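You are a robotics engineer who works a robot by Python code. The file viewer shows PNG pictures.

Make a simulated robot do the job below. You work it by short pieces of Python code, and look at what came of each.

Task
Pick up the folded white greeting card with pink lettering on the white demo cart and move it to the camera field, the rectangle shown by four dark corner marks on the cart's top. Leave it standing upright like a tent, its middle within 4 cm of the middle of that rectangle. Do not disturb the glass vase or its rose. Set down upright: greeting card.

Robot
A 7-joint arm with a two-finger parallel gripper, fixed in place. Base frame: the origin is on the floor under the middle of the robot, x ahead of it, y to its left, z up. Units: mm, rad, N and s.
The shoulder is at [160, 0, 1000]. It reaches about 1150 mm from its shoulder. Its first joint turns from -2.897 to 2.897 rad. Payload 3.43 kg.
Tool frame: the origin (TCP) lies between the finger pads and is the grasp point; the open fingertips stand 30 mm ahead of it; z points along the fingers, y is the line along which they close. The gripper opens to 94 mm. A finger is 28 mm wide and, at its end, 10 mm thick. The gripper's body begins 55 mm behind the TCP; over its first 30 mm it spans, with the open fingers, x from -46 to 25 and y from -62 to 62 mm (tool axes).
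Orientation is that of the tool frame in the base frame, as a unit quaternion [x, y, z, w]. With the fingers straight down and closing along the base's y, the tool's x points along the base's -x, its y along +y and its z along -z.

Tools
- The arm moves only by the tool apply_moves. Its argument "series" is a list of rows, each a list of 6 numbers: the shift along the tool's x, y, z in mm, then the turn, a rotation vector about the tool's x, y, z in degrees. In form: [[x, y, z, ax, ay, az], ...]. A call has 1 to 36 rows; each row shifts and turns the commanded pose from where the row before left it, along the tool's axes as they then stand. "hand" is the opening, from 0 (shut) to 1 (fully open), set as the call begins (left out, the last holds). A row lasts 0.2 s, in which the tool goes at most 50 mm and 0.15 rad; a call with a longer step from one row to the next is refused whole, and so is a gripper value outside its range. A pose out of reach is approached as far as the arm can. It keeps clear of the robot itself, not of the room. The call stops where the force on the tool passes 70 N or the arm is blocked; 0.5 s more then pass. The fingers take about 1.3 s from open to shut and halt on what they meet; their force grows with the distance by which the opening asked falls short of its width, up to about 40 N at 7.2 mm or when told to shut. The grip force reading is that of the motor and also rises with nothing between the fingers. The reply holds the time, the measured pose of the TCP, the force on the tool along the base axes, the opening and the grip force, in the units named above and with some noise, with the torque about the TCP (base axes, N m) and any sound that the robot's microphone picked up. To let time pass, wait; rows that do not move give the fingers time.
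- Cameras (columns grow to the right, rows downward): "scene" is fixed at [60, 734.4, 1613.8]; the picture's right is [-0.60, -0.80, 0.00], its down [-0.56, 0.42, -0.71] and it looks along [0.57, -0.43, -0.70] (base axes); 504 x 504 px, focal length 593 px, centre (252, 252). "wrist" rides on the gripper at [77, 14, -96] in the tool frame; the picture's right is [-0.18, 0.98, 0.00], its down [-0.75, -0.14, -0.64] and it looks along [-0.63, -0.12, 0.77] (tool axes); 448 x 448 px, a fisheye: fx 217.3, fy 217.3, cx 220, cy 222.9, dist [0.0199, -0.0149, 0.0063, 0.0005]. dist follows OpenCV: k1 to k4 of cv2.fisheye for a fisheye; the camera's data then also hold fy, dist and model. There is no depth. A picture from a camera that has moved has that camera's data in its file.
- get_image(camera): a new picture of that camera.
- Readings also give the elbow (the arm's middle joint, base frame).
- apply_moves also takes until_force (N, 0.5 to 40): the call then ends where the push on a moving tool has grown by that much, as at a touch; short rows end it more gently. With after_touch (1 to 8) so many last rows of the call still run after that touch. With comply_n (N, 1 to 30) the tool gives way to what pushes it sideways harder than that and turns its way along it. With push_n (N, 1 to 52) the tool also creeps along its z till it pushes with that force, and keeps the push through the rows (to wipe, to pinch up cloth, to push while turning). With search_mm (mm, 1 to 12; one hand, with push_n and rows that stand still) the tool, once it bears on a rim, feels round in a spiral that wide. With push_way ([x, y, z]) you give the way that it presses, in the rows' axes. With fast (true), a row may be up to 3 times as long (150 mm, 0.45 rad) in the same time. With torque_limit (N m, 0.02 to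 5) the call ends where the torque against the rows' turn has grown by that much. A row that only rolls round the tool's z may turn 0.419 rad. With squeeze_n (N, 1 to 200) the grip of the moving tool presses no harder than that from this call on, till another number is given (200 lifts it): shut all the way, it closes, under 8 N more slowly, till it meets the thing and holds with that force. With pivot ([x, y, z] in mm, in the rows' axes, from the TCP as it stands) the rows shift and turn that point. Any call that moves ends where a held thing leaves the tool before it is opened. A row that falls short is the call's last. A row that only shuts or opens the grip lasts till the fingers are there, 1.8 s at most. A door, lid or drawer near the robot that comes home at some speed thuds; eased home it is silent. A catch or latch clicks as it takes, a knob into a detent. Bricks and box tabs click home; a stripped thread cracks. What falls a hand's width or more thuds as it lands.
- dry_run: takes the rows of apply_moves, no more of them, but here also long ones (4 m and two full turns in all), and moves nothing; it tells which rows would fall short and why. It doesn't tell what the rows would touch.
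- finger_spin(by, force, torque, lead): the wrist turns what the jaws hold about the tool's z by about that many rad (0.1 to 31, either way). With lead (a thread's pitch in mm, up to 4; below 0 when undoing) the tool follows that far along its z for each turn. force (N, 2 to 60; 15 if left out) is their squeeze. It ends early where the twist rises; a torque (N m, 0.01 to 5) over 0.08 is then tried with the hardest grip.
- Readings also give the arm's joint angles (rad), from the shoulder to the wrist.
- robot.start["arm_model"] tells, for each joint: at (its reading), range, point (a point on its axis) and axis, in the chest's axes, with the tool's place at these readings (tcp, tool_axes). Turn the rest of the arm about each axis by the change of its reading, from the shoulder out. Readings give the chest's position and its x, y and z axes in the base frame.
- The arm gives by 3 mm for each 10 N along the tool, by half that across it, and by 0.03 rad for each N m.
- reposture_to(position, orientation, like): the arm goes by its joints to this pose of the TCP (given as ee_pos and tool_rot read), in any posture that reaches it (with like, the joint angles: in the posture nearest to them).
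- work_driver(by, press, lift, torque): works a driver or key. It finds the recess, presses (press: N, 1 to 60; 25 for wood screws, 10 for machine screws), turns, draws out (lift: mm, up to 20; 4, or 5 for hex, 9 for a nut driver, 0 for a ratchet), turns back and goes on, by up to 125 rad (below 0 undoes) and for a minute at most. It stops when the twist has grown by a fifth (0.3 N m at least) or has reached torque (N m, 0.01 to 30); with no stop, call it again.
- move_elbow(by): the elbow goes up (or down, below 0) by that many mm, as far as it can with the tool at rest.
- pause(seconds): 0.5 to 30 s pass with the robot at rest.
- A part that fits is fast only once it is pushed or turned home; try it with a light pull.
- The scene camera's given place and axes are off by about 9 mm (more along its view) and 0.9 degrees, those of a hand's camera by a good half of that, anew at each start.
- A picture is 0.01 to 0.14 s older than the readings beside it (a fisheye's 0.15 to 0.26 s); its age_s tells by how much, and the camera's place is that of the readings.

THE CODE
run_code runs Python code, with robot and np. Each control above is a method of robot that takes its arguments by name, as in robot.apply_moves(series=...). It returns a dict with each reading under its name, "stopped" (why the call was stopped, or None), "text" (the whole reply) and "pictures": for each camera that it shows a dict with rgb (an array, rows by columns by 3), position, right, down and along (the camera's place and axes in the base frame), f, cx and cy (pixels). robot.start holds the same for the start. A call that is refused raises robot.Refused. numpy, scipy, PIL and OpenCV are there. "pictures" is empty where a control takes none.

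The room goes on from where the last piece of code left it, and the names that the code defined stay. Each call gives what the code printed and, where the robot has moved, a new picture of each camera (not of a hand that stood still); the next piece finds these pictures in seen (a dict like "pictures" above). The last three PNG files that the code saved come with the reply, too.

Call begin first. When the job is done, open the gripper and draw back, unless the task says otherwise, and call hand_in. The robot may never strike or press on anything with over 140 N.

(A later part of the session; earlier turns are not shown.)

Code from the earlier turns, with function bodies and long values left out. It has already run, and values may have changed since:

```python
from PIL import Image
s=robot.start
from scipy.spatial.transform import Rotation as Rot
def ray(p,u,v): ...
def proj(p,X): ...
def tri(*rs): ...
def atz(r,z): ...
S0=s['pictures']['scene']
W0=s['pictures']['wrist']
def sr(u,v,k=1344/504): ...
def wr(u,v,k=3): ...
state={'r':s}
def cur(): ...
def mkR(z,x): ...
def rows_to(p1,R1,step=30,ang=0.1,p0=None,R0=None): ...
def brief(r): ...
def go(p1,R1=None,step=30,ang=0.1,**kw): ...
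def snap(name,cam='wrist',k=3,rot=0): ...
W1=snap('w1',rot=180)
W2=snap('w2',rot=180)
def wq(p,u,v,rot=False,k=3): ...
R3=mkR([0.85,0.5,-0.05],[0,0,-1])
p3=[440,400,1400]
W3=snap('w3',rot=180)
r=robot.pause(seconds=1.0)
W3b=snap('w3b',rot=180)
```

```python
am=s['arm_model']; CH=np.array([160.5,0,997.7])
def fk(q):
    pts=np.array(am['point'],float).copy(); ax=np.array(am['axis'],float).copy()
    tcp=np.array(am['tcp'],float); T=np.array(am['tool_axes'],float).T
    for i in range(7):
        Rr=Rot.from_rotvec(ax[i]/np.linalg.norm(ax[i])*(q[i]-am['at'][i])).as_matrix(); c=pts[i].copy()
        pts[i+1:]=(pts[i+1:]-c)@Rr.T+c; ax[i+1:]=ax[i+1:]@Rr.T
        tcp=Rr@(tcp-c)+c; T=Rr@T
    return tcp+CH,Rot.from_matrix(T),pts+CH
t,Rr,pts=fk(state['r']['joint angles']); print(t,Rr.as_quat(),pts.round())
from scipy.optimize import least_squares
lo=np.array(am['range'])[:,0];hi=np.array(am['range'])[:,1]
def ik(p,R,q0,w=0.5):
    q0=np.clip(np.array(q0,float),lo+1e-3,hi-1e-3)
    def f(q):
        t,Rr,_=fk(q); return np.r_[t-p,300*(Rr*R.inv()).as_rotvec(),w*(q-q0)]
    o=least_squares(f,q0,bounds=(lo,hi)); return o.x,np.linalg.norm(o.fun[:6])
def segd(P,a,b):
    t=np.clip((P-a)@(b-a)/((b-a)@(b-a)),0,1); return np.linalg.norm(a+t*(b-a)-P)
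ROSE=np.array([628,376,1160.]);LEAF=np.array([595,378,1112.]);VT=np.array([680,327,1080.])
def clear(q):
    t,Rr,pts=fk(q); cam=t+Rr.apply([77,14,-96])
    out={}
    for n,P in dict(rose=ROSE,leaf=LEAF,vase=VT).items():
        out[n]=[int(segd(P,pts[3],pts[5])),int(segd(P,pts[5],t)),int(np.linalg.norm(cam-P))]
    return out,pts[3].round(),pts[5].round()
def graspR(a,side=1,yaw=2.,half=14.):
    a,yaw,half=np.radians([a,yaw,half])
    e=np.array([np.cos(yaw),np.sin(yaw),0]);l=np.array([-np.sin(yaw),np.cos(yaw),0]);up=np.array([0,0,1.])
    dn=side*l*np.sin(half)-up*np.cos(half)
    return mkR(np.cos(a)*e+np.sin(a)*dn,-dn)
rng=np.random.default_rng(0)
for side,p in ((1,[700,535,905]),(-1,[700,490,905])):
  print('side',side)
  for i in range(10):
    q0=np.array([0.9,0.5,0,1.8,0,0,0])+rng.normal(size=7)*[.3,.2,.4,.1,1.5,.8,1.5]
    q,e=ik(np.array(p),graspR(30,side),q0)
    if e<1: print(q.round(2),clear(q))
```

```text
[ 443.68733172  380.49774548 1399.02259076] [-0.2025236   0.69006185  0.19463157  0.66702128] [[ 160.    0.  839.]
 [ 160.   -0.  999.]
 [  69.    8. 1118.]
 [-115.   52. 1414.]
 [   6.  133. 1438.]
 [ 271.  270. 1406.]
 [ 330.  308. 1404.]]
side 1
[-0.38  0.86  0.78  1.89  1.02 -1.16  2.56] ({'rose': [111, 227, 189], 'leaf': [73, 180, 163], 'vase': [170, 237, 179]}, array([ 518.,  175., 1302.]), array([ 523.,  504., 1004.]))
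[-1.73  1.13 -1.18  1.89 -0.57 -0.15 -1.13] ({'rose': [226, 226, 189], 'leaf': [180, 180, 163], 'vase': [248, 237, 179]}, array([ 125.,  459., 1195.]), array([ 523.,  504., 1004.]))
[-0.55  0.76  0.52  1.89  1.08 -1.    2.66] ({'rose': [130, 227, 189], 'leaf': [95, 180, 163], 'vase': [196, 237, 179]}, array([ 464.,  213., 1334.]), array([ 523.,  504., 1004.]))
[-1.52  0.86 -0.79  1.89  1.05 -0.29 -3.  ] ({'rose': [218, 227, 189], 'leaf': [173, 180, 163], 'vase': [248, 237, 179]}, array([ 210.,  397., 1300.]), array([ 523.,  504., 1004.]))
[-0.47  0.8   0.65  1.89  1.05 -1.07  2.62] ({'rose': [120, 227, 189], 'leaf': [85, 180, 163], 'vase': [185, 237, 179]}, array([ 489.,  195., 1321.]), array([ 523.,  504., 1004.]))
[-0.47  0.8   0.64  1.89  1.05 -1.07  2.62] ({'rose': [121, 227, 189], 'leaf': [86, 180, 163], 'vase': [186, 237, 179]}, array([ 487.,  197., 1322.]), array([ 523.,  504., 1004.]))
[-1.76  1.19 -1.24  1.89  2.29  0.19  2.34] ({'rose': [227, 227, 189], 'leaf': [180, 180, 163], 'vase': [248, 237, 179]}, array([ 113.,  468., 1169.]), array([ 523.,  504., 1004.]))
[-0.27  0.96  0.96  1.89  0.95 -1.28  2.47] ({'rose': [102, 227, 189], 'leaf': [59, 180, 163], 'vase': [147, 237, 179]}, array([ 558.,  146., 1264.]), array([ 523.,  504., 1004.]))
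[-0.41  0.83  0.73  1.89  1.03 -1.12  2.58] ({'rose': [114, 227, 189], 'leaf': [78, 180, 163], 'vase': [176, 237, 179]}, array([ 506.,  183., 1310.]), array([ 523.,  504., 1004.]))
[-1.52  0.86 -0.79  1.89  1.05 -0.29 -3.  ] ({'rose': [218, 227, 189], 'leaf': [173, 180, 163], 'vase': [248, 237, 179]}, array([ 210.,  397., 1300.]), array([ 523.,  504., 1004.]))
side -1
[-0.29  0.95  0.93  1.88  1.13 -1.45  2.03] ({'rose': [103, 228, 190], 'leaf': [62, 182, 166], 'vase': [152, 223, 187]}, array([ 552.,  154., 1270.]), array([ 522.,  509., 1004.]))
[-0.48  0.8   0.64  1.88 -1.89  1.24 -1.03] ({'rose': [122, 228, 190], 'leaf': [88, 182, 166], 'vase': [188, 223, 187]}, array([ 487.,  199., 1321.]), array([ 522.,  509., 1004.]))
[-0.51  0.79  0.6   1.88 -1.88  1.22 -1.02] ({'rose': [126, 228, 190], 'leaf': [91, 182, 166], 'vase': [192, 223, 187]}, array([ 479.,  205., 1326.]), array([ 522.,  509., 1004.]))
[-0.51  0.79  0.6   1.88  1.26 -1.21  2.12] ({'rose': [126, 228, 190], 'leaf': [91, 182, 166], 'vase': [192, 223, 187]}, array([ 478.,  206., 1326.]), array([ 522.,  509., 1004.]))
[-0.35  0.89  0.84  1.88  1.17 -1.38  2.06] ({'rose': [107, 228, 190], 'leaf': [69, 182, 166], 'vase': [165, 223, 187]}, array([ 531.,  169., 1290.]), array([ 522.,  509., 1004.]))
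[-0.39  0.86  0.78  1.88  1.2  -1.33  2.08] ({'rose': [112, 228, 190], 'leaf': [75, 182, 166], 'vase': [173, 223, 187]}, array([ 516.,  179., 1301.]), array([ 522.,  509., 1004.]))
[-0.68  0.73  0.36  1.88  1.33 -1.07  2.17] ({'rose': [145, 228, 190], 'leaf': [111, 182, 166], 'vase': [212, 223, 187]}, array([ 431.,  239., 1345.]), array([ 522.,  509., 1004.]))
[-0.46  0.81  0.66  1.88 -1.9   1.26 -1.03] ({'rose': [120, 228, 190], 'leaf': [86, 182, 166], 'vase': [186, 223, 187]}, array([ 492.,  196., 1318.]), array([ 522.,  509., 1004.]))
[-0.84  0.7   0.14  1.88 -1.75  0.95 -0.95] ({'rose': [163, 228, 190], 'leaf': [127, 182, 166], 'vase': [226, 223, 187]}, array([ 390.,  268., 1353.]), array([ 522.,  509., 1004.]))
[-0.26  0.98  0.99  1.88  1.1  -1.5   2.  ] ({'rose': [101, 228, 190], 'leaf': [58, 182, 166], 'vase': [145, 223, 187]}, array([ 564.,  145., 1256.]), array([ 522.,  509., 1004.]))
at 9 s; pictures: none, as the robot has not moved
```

```python
Rv=graspR(35,1); pv=np.array([480,560,1200.])
qc=np.array(state['r']['joint angles'])
for q0 in ([-1.3,0.4,-0.2,2.2,-1.9,0.8,-0.4],[-1.0,0.2,0.2,2.2,-1.9,1.0,-0.4],[-1.5,0.4,-0.5,2.2,-1.9,0.8,-0.4]):
    qv,e=ik(pv,Rv,q0); print(qv.round(2),e,clear(qv))
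qv,e=ik(pv,Rv,[-1.3,0.4,-0.2,2.2,-1.9,0.8,-0.4])
for t in np.linspace(0,1,9):
    q=qc+(qv-qc)*t; tc,Rr,pts=fk(q); print(tc.round(),(tc+Rr.apply([77,14,-96])).round(),clear(q))
```

```text
[-1.31  0.19 -0.02  1.86 -1.16  0.92 -1.08] 0.0021252883652414342 ({'rose': [381, 239, 274], 'leaf': [376, 232, 284], 'vase': [478, 329, 379]}, array([ 196.,  131., 1480.]), array([ 313.,  526., 1314.]))
[-0.98  0.2   0.36  1.86 -1.23  0.99 -1.05] 0.0018607297407466303 ({'rose': [380, 239, 274], 'leaf': [376, 232, 284], 'vase': [477, 329, 379]}, array([ 225.,  123., 1479.]), array([ 313.,  526., 1314.]))
[-1.52  0.2  -0.27  1.86 -1.12  0.88 -1.11] 0.002310326014851044 ({'rose': [381, 239, 274], 'leaf': [376, 232, 284], 'vase': [478, 329, 379]}, array([ 178.,  137., 1480.]), array([ 313.,  526., 1314.]))
[ 444.  380. 1399.] [ 353.  339. 1325.] ({'rose': [446, 301, 322], 'leaf': [450, 324, 324], 'vase': [526, 400, 408]}, array([-115.,   52., 1414.]), array([ 271.,  270., 1406.]))
[ 427.  414. 1412.] [ 359.  339. 1340.] ({'rose': [447, 324, 325], 'leaf': [454, 345, 330], 'vase': [527, 426, 413]}, array([ -72.,    4., 1442.]), array([ 286.,  266., 1426.]))
[ 409.  446. 1398.] [ 370.  343. 1341.] ({'rose': [435, 330, 316], 'leaf': [446, 347, 322], 'vase': [518, 434, 405]}, array([ -21.,  -26., 1465.]), array([ 307.,  272., 1436.]))
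[ 395.  470. 1360.] [ 386.  350. 1330.] ({'rose': [415, 320, 296], 'leaf': [428, 331, 302], 'vase': [501, 424, 386]}, array([  35.,  -38., 1482.]), array([ 329.,  291., 1436.]))
[ 391.  482. 1306.] [ 408.  360. 1313.] ({'rose': [390, 298, 268], 'leaf': [404, 300, 275], 'vase': [480, 398, 359]}, array([  89.,  -32., 1493.]), array([ 349.,  323., 1427.]))
[ 402.  486. 1250.] [ 432.  376. 1297.] ({'rose': [366, 267, 239], 'leaf': [379, 261, 246], 'vase': [461, 362, 333]}, array([ 136.,   -8., 1499.]), array([ 360.,  365., 1410.]))
[ 428.  492. 1207.] [ 455.  405. 1291.] ({'rose': [352, 235, 218], 'leaf': [362, 223, 228], 'vase': [451, 326, 318]}, array([ 172.,   30., 1498.]), array([ 359.,  416., 1384.]))
[ 461.  512. 1189.] [ 465.  452. 1297.] ({'rose': [355, 217, 226], 'leaf': [359, 204, 237], 'vase': [455, 306, 330]}, array([ 193.,   78., 1492.]), array([ 344.,  471., 1352.]))
[ 480.  560. 1200.] [ 447.  517. 1311.] ({'rose': [381, 239, 274], 'leaf': [376, 232, 284], 'vase': [478, 329, 379]}, array([ 196.,  131., 1480.]), array([ 313.,  526., 1314.]))
at 9 s; pictures: none, as the robot has not moved
```

```python
r=robot.reposture_to(position=[float(a) for a in pv],orientation=[float(a) for a in Rv.as_quat()],like=[float(a) for a in qv]); state['r']=r; brief(r)
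def look(name,k=3):
    r=robot.pause(seconds=0.8); state['r']=r
    return snap(name,k=k)
W4=look('w4'); print(clear(state['r']['joint angles']))
```

```text
{'stopped': None, 'ee_pos': [480.0, 560.1, 1197.8], 'tool_rot': [0.882, -0.038, 0.455, -0.117], 'force': [-0.1, 0.6, 0.3], 'gripper_width': 94.1, 'grasp_force': 0.0, 'joint angles': [-1.237, 0.188, 0.058, 1.861, -1.173, 0.932, -1.082], 'elbow': [202.6, 130.3, 1479.1]}
({'rose': [382, 240, 275], 'leaf': [377, 233, 285], 'vase': [479, 330, 380]}, array([ 202.,  129., 1481.]), array([ 313.,  525., 1316.]))
at 17 s; pictures: scene, wrist, w4.png
```

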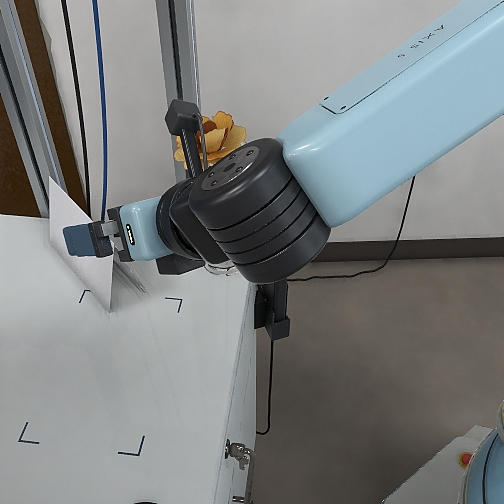

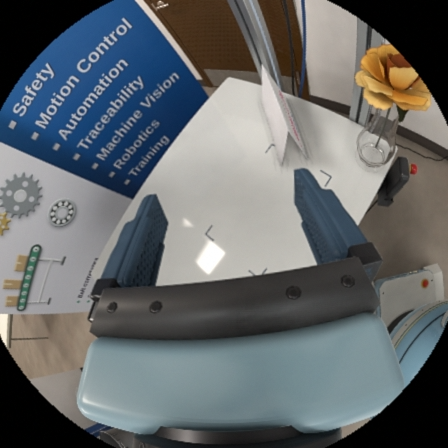

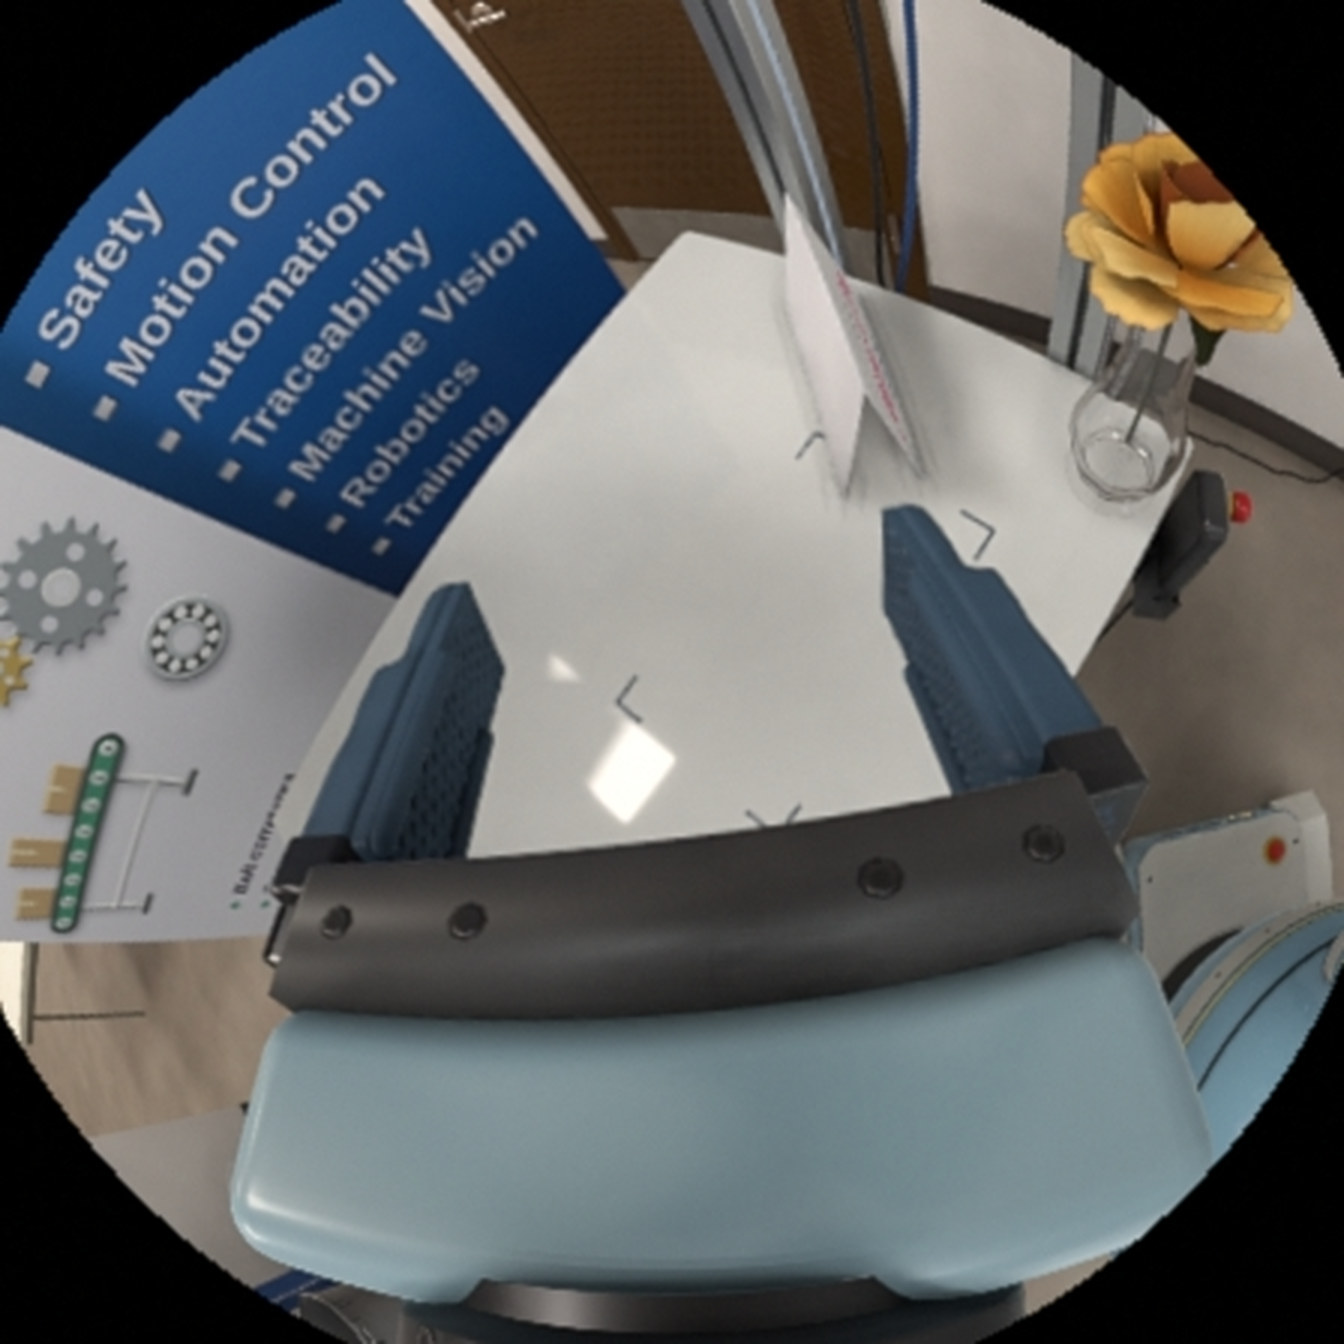

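```python
def gos(p1,R1=None,**kw):
    if R1 is None: R1=cur()[1]
    t=robot.dry_run(series=rows_to(p1,R1))['text']
    if 'every row is in reach' not in t: print('NOT MOVED',t); return None
    r=go(p1,R1,**kw); print(clear(r['joint angles'])); return r
gos([560,700,1060],Rv); W5=look('w5')
gos([570,560,1020],graspR(30,1)); W6=look('w6')
S6=snap('s6','scene',k=1344/504)
```

```text
{'stopped': None, 'ee_pos': [562.4, 699.8, 1063.4], 'tool_rot': [0.881, -0.045, 0.457, -0.116], 'force': [-0.1, 0.3, 0.4], 'gripper_width': 94.1, 'grasp_force': 0.1, 'joint angles': [-1.243, 0.597, -0.016, 1.562, -1.258, 0.841, -0.967], 'elbow': [261.9, 299.4, 1387.8]}
["joints allow a turn about the tool's z of: [5.585, -1.92]"]
({'rose': [335, 340, 298], 'leaf': [325, 323, 293], 'vase': [428, 391, 375]}, array([ 262.,  299., 1387.]), array([ 395.,  667., 1178.]))
{'stopped': None, 'ee_pos': [567.7, 563.2, 1019.0], 'tool_rot': [0.859, -0.042, 0.497, -0.115], 'force': [-0.4, 0.6, -0.9], 'gripper_width': 94.1, 'grasp_force': 0.1, 'joint angles': [-1.262, 0.459, -0.126, 1.979, -1.627, 0.771, -0.546], 'elbow': [245.2, 243.3, 1427.0]}
["joints allow a turn about the tool's z of: [3.491, -2.443]"]
({'rose': [281, 235, 179], 'leaf': [253, 200, 158], 'vase': [355, 266, 251]}, array([ 244.,  245., 1427.]), array([ 390.,  529., 1119.]))
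at 22 s; pictures: scene, wrist, w5.png, w6.png, s6.png
```

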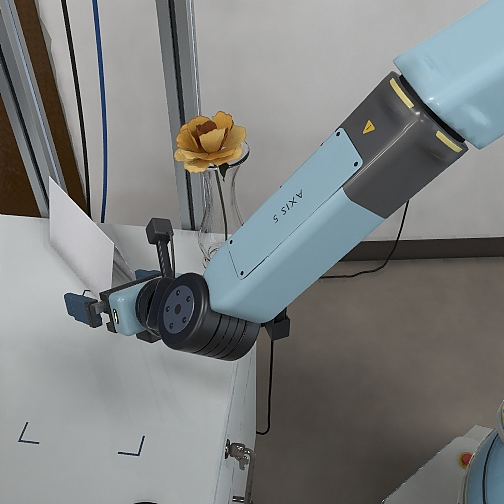

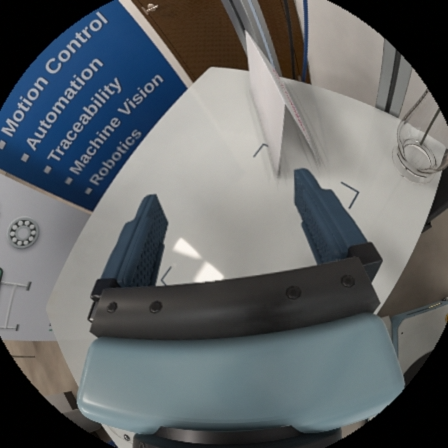

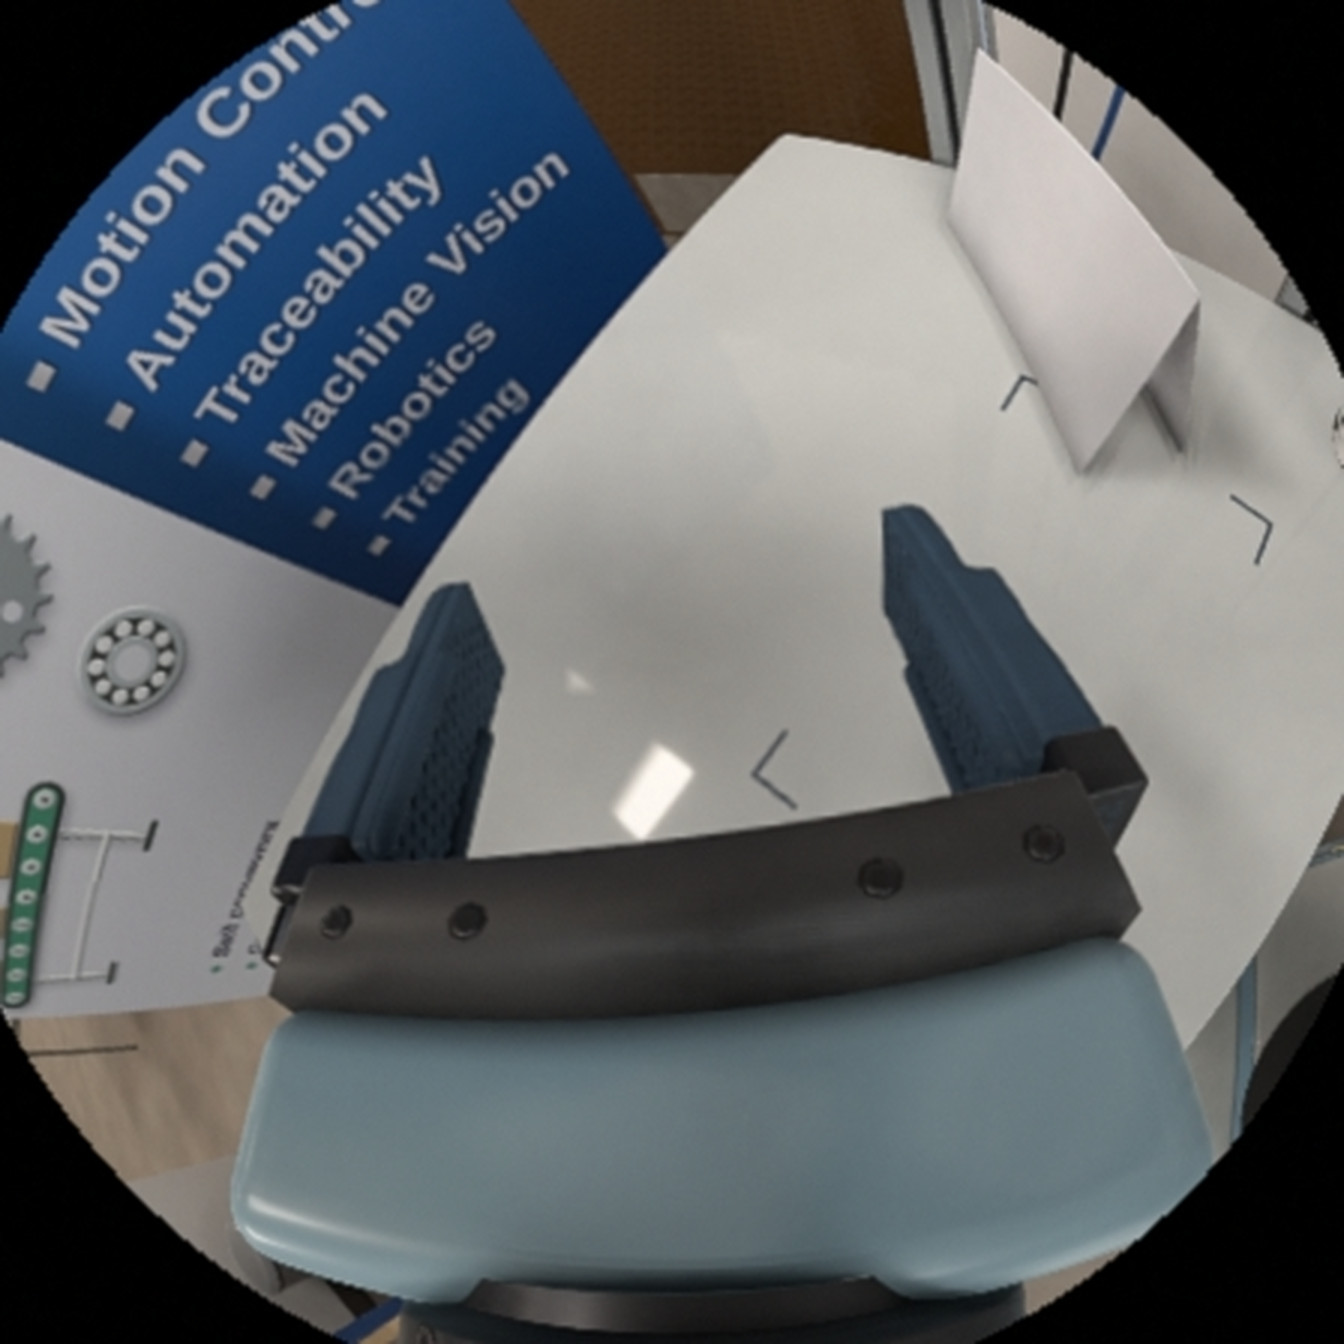

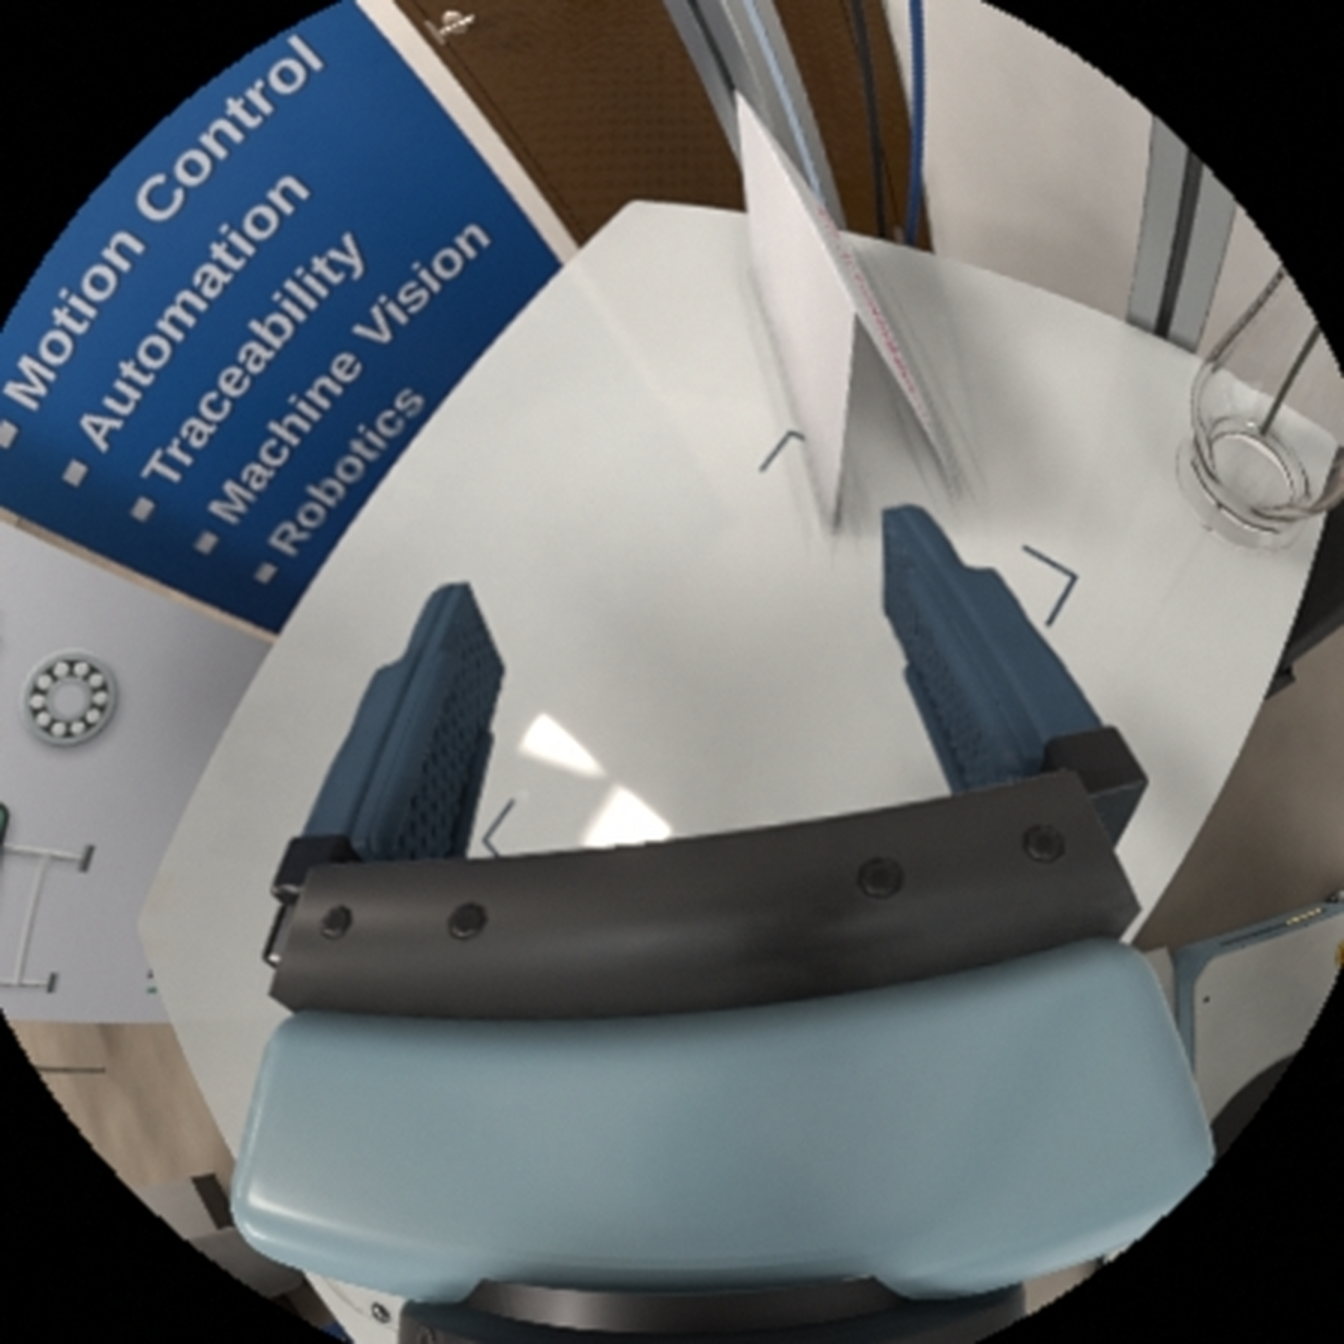

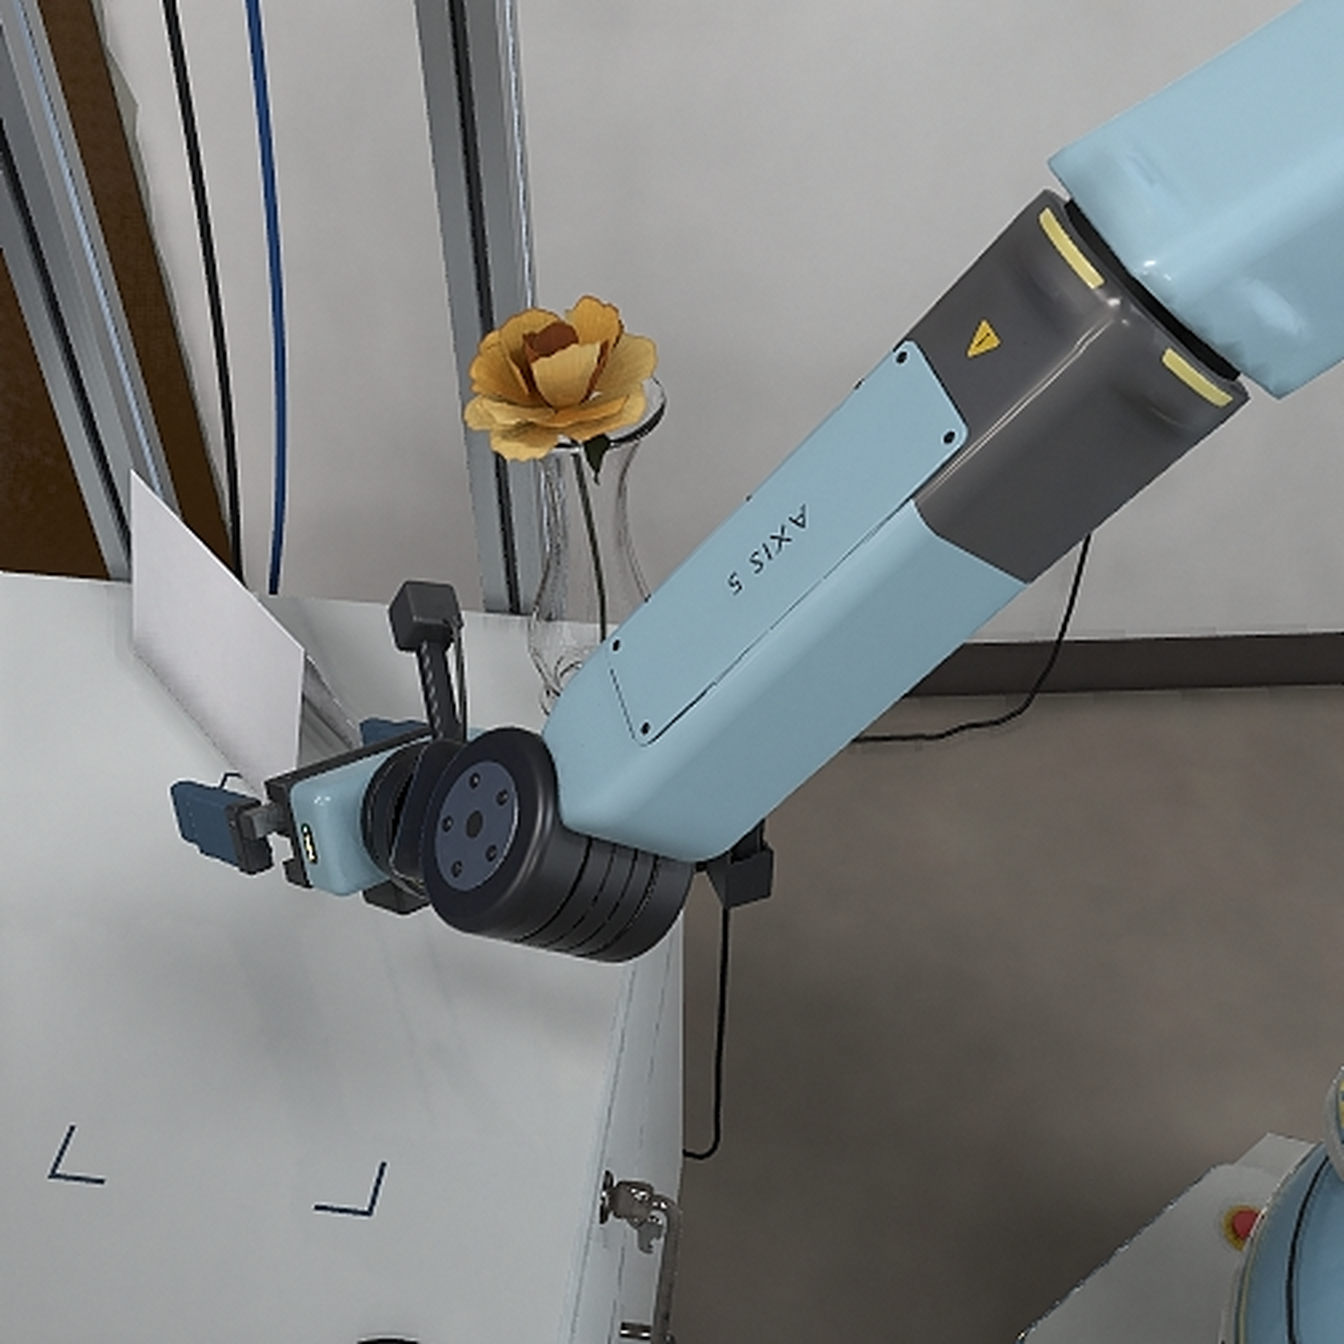

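```python
from PIL import ImageDraw
def crop(p,box,name,k=8,marks=(),gain=None):
    x0,y0,x1,y1=box
    a=p['rgb'][y0:y1,x0:x1].astype(float)
    if gain: a=np.clip((a-gain[0])/(gain[1]-gain[0])*255,0,255)
    im=Image.fromarray(a.astype(np.uint8)).resize(((x1-x0)*k,(y1-y0)*k),Image.BICUBIC)
    d=ImageDraw.Draw(im)
    for x in range((x0//10+1)*10,x1,10):
        X=(x-x0+.5)*k; d.line([X,0,X,8],fill='red'); d.text((X+2,8),str(x),fill='red')
    for y in range((y0//10+1)*10,y1,10):
        Y=(y-y0+.5)*k; d.line([0,Y,8,Y],fill='red'); d.text((10,Y-5),str(y),fill='red')
    for m in marks:
        X=(m[0]-x0+.5)*k;Y=(m[1]-y0+.5)*k; d.ellipse([X-3,Y-3,X+3,Y+3],outline='lime')
    im.save(name+'.png')
obs={'m1':{'S0':(486,799),'W4':(993,531),'W5':(1271,525),'W6':(1076,577),'W0':(1270,352)},
'm2':{'S0':(227,774),'W4':(815,433),'W5':(1022,376),'W6':(793,433)},
'm3':{'S0':(51,1175),'W4':(616,703),'W5':(753,774),'W6':(485,841)},
'm4':{'S0':(371,1214)},
'rn':{'S0':(303,652),'W4':(866,394),'W5':(1199,297),'W6':(855,312)},
'rf':{'S0':(132,470),'W4':(786,194),'W5':(980,49),'W6':(737,91)},
'bnL':{'S0':(294,833),'W4':(846,494),'W5':(1085,468),'W6':(835,525)},
'bnR':{'S0':(387,780),'W4':(925,476),'W5':(1183,451)},
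'bfL':{'S0':(135,650),'W5':(949,214)},
'cc':{'W4':(689,231),'W5':(787,134),'W6':(637,200)}}
cams=dict(S0=S0,W0=W0,W4=W4,W5=W5,W6=W6)
def px(c,uv):
    k=1344/504 if c[0]=='S' else 3
    return (np.array(uv)+.5)/k-.5
def corr(p,x):
    B=np.c_[p['right'],p['down'],p['along']]; B2=B@Rot.from_rotvec(x[3:]).as_matrix()
    q=dict(p); q['position']=p['position']+B@x[:3]; q['right'],q['down'],q['along']=B2.T; return q
def ba(onplane=('m1','m2','m3','m4','bnL','bnR','bfL','cc')):
    names=list(obs)
    X0=[tri(*[ray(cams[c],*px(c,uv)) for c,uv in obs[n].items()])[0] if len(obs[n])>1 else atz(ray(S0,*px('S0',obs[n]['S0'])),855) for n in names]
    def f(x):
        res=list(x[:6]/np.array([4,4,4,.007,.007,.007]))+list(x[6:12]/np.array([7,7,10,.012,.012,.012]))
        cc={c:corr(p,x[6:12] if c[0]=='S' else x[:6]) for c,p in cams.items()}
        for i,n in enumerate(names):
            X=x[13+3*i:16+3*i]
            for c,uv in obs[n].items(): res+=list((proj(cc[c],X)-px(c,uv))/0.6)
            if n in onplane: res.append((X[2]-x[12])/0.5)
        return np.array(res)
    o=least_squares(f,np.r_[np.zeros(12),855,np.ravel(X0)],x_scale='jac')
    x=o.x; P={n:x[13+3*i:16+3*i] for i,n in enumerate(names)}
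    print('wrist',x[:3].round(1),np.degrees(x[3:6]).round(2),'scene',x[6:9].round(1),np.degrees(x[9:12]).round(2),'z',x[12].round(1),'rms',np.sqrt(np.mean(o.fun[12:]**2)).round(2))
    for n in names: print(n,P[n].round(1),{c:(proj(corr(cams[c],x[6:12] if c[0]=='S' else x[:6]),P[n])-px(c,uv)).round(1).tolist() for c,uv in obs[n].items()})
    return x,P
xb,P=ba()
crop(W6,(230,20,370,215),'c6',k=6,marks=[proj(corr(W6,xb[:6]),X) for X in P.values()],gain=(100,230))
crop(W5,(300,5,440,200),'c5',k=6,marks=[proj(corr(W5,xb[:6]),X) for X in P.values()],gain=(100,230))
```

```text
wrist [-5.3 -0.8 -1.9] [ 0.29 -0.05  0.54] scene [ 6.1 14.1  5.5] [0.25 0.25 0.49] z 849.6 rms 0.87
m1 [639.1 431.3 849.6] {'S0': [-0.2, 0.4], 'W4': [0.4, -0.3], 'W5': [0.2, -0.1], 'W6': [-0.2, 0.2], 'W0': [-0.2, 0.1]}
m2 [757.2 549.6 849.5] {'S0': [0.1, 0.4], 'W4': [0.4, -0.4], 'W5': [0.6, 0.0], 'W6': [-0.8, -0.3]}
m3 [561.  745.  849.6] {'S0': [0.0, 0.6], 'W4': [0.5, -0.6], 'W5': [0.5, -0.1], 'W6': [-0.6, -0.1]}
m4 [443.1 625.6 849.6] {'S0': [0.0, 0.0]}
rn [688.7 506.8 983.7] {'S0': [0.3, 0.4], 'W4': [-0.5, -0.8], 'W5': [0.2, -0.0], 'W6': [-0.0, 0.1]}
rf [905.5 513.5 983. ] {'S0': [0.2, 1.0], 'W4': [0.3, -0.9], 'W5': [-0.3, -0.0], 'W6': [-0.0, -0.5]}
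bnL [691.4 537.3 849.5] {'S0': [-0.0, -1.4], 'W4': [0.1, 0.8], 'W5': [-0.9, -0.2], 'W6': [0.4, 0.8]}
bnR [691.8 471.6 849.6] {'S0': [-0.2, -0.1], 'W4': [0.7, 1.0], 'W5': [-0.4, -0.5]}
bfL [905.4 546.6 849.6] {'S0': [-0.3, -1.5], 'W5': [-0.1, 1.9]}
cc [1073.7  628.8  849.5] {'W4': [-0.2, -0.3], 'W5': [0.8, -0.0], 'W6': [-0.7, -0.0]}
at 22 s; pictures: c6.png, c5.png
```

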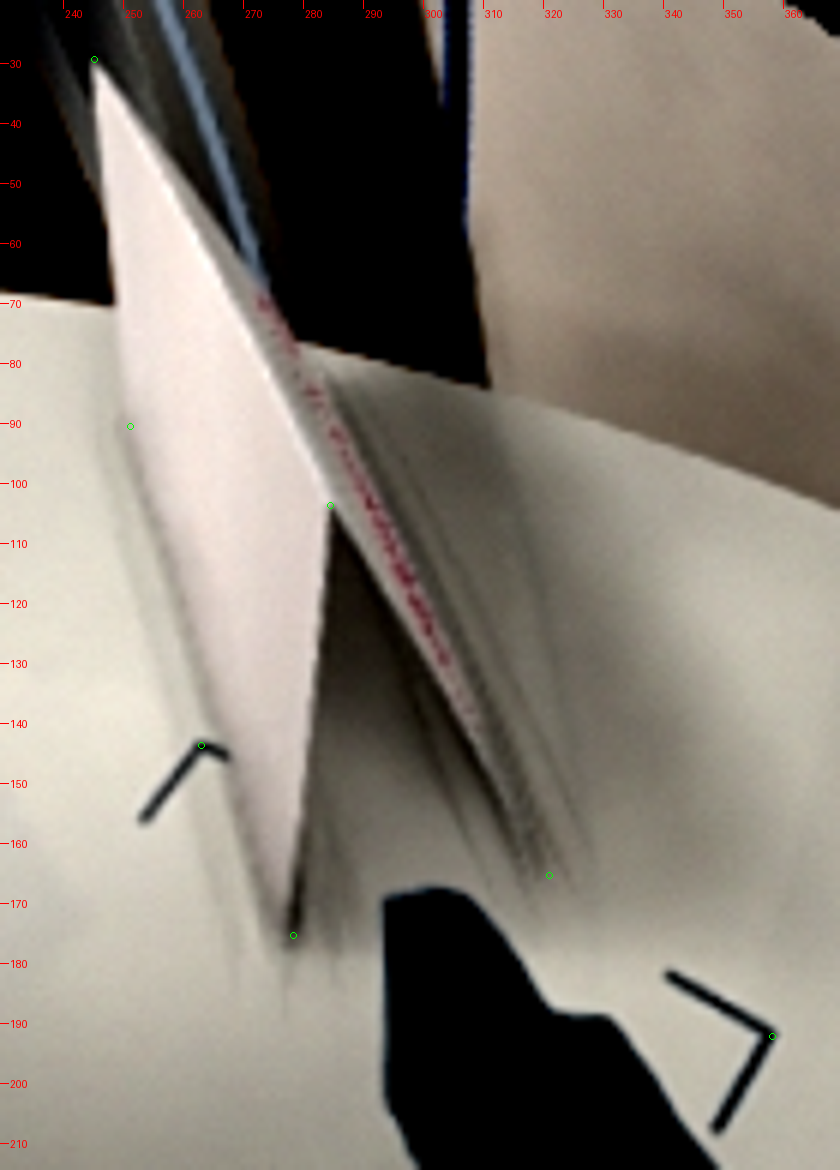

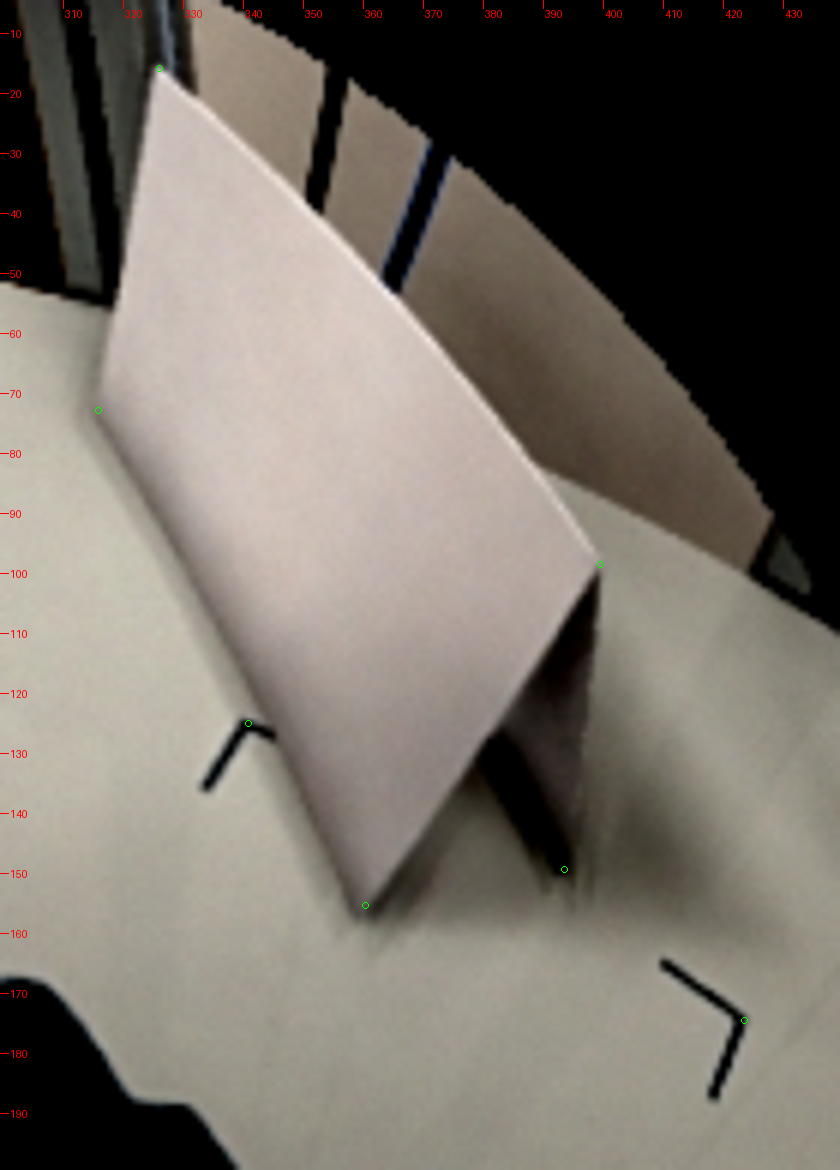

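```python
FC=np.mean([P[n] for n in ('m1','m2','m3','m4')],axis=0); print('field',FC)
r=robot.apply_moves(series=[[0]*6]*5,hand=0.22); state['r']=r; brief(r)
W7=look('w7'); t,Rr=cur(); w=state['r']['gripper_width']
mk=[[sx*14,sy*w/2,30] for sx in (1,-1) for sy in (1,-1)]+[[0,0,0]]
crop(W7,(170,140,300,300),'c7',k=7,marks=[proj(corr(W7,xb[:6]),t+Rr.apply(m)) for m in mk])
print([proj(W7,t+Rr.apply(m)).round(1) for m in mk]); print([proj(corr(W7,xb[:6]),t+Rr.apply(m)).round(1) for m in mk])
Sc=corr(S0,xb[6:12])
for uv in [(363,900),(402,913),(428,903)]:
    o,d=ray(Sc,*px('S',uv)); o=Rr.inv().apply(o-t); d=Rr.inv().apply(d)
    print(uv,[(o+d*(y-o[1])/d[1]).round() for y in (-25,0,25)])
S7=robot.get_image(camera='scene')['pictures']['scene']
crop(S7,(50,200,250,380),'cs7',k=5,marks=[proj(Sc,t+Rr.apply(m)) for m in mk],gain=(0,200))
```

```text
field [600.09378033 587.88097024 849.58358632]
{'stopped': None, 'ee_pos': [568.0, 562.9, 1019.2], 'tool_rot': [0.86, -0.045, 0.496, -0.113], 'force': [-0.3, 0.1, -0.1], 'gripper_width': 20.5, 'grasp_force': 0.1, 'joint angles': [-1.26, 0.459, -0.124, 1.977, -1.62, 0.773, -0.553], 'elbow': [245.2, 243.3, 1427.0]}
['mean force: [-0.11, 0.09, 0.01]', "joints allow a turn about the tool's z of: [3.491, -2.443]"]
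[array([228.8, 173.5]), array([197.9, 178.8]), array([235.1, 208. ]), array([207.2, 212.2]), array([216.7, 222. ])]
[array([236.6, 176.4]), array([206. , 181.7]), array([242.3, 210.2]), array([214.7, 214.5]), array([226.1, 224.5])]
(363, 900) [array([-35., -25., -84.]), array([-54.,   0., -32.]), array([-74.,  25.,  20.])]
(402, 913) [array([ -34.,  -25., -118.]), array([-54.,   0., -69.]), array([-73.,  25., -20.])]
(428, 903) [array([ -25.,  -25., -143.]), array([-44.,   0., -96.]), array([-62.,  25., -49.])]
at 25 s; pictures: scene, wrist, w7.png, c7.png, cs7.png
```

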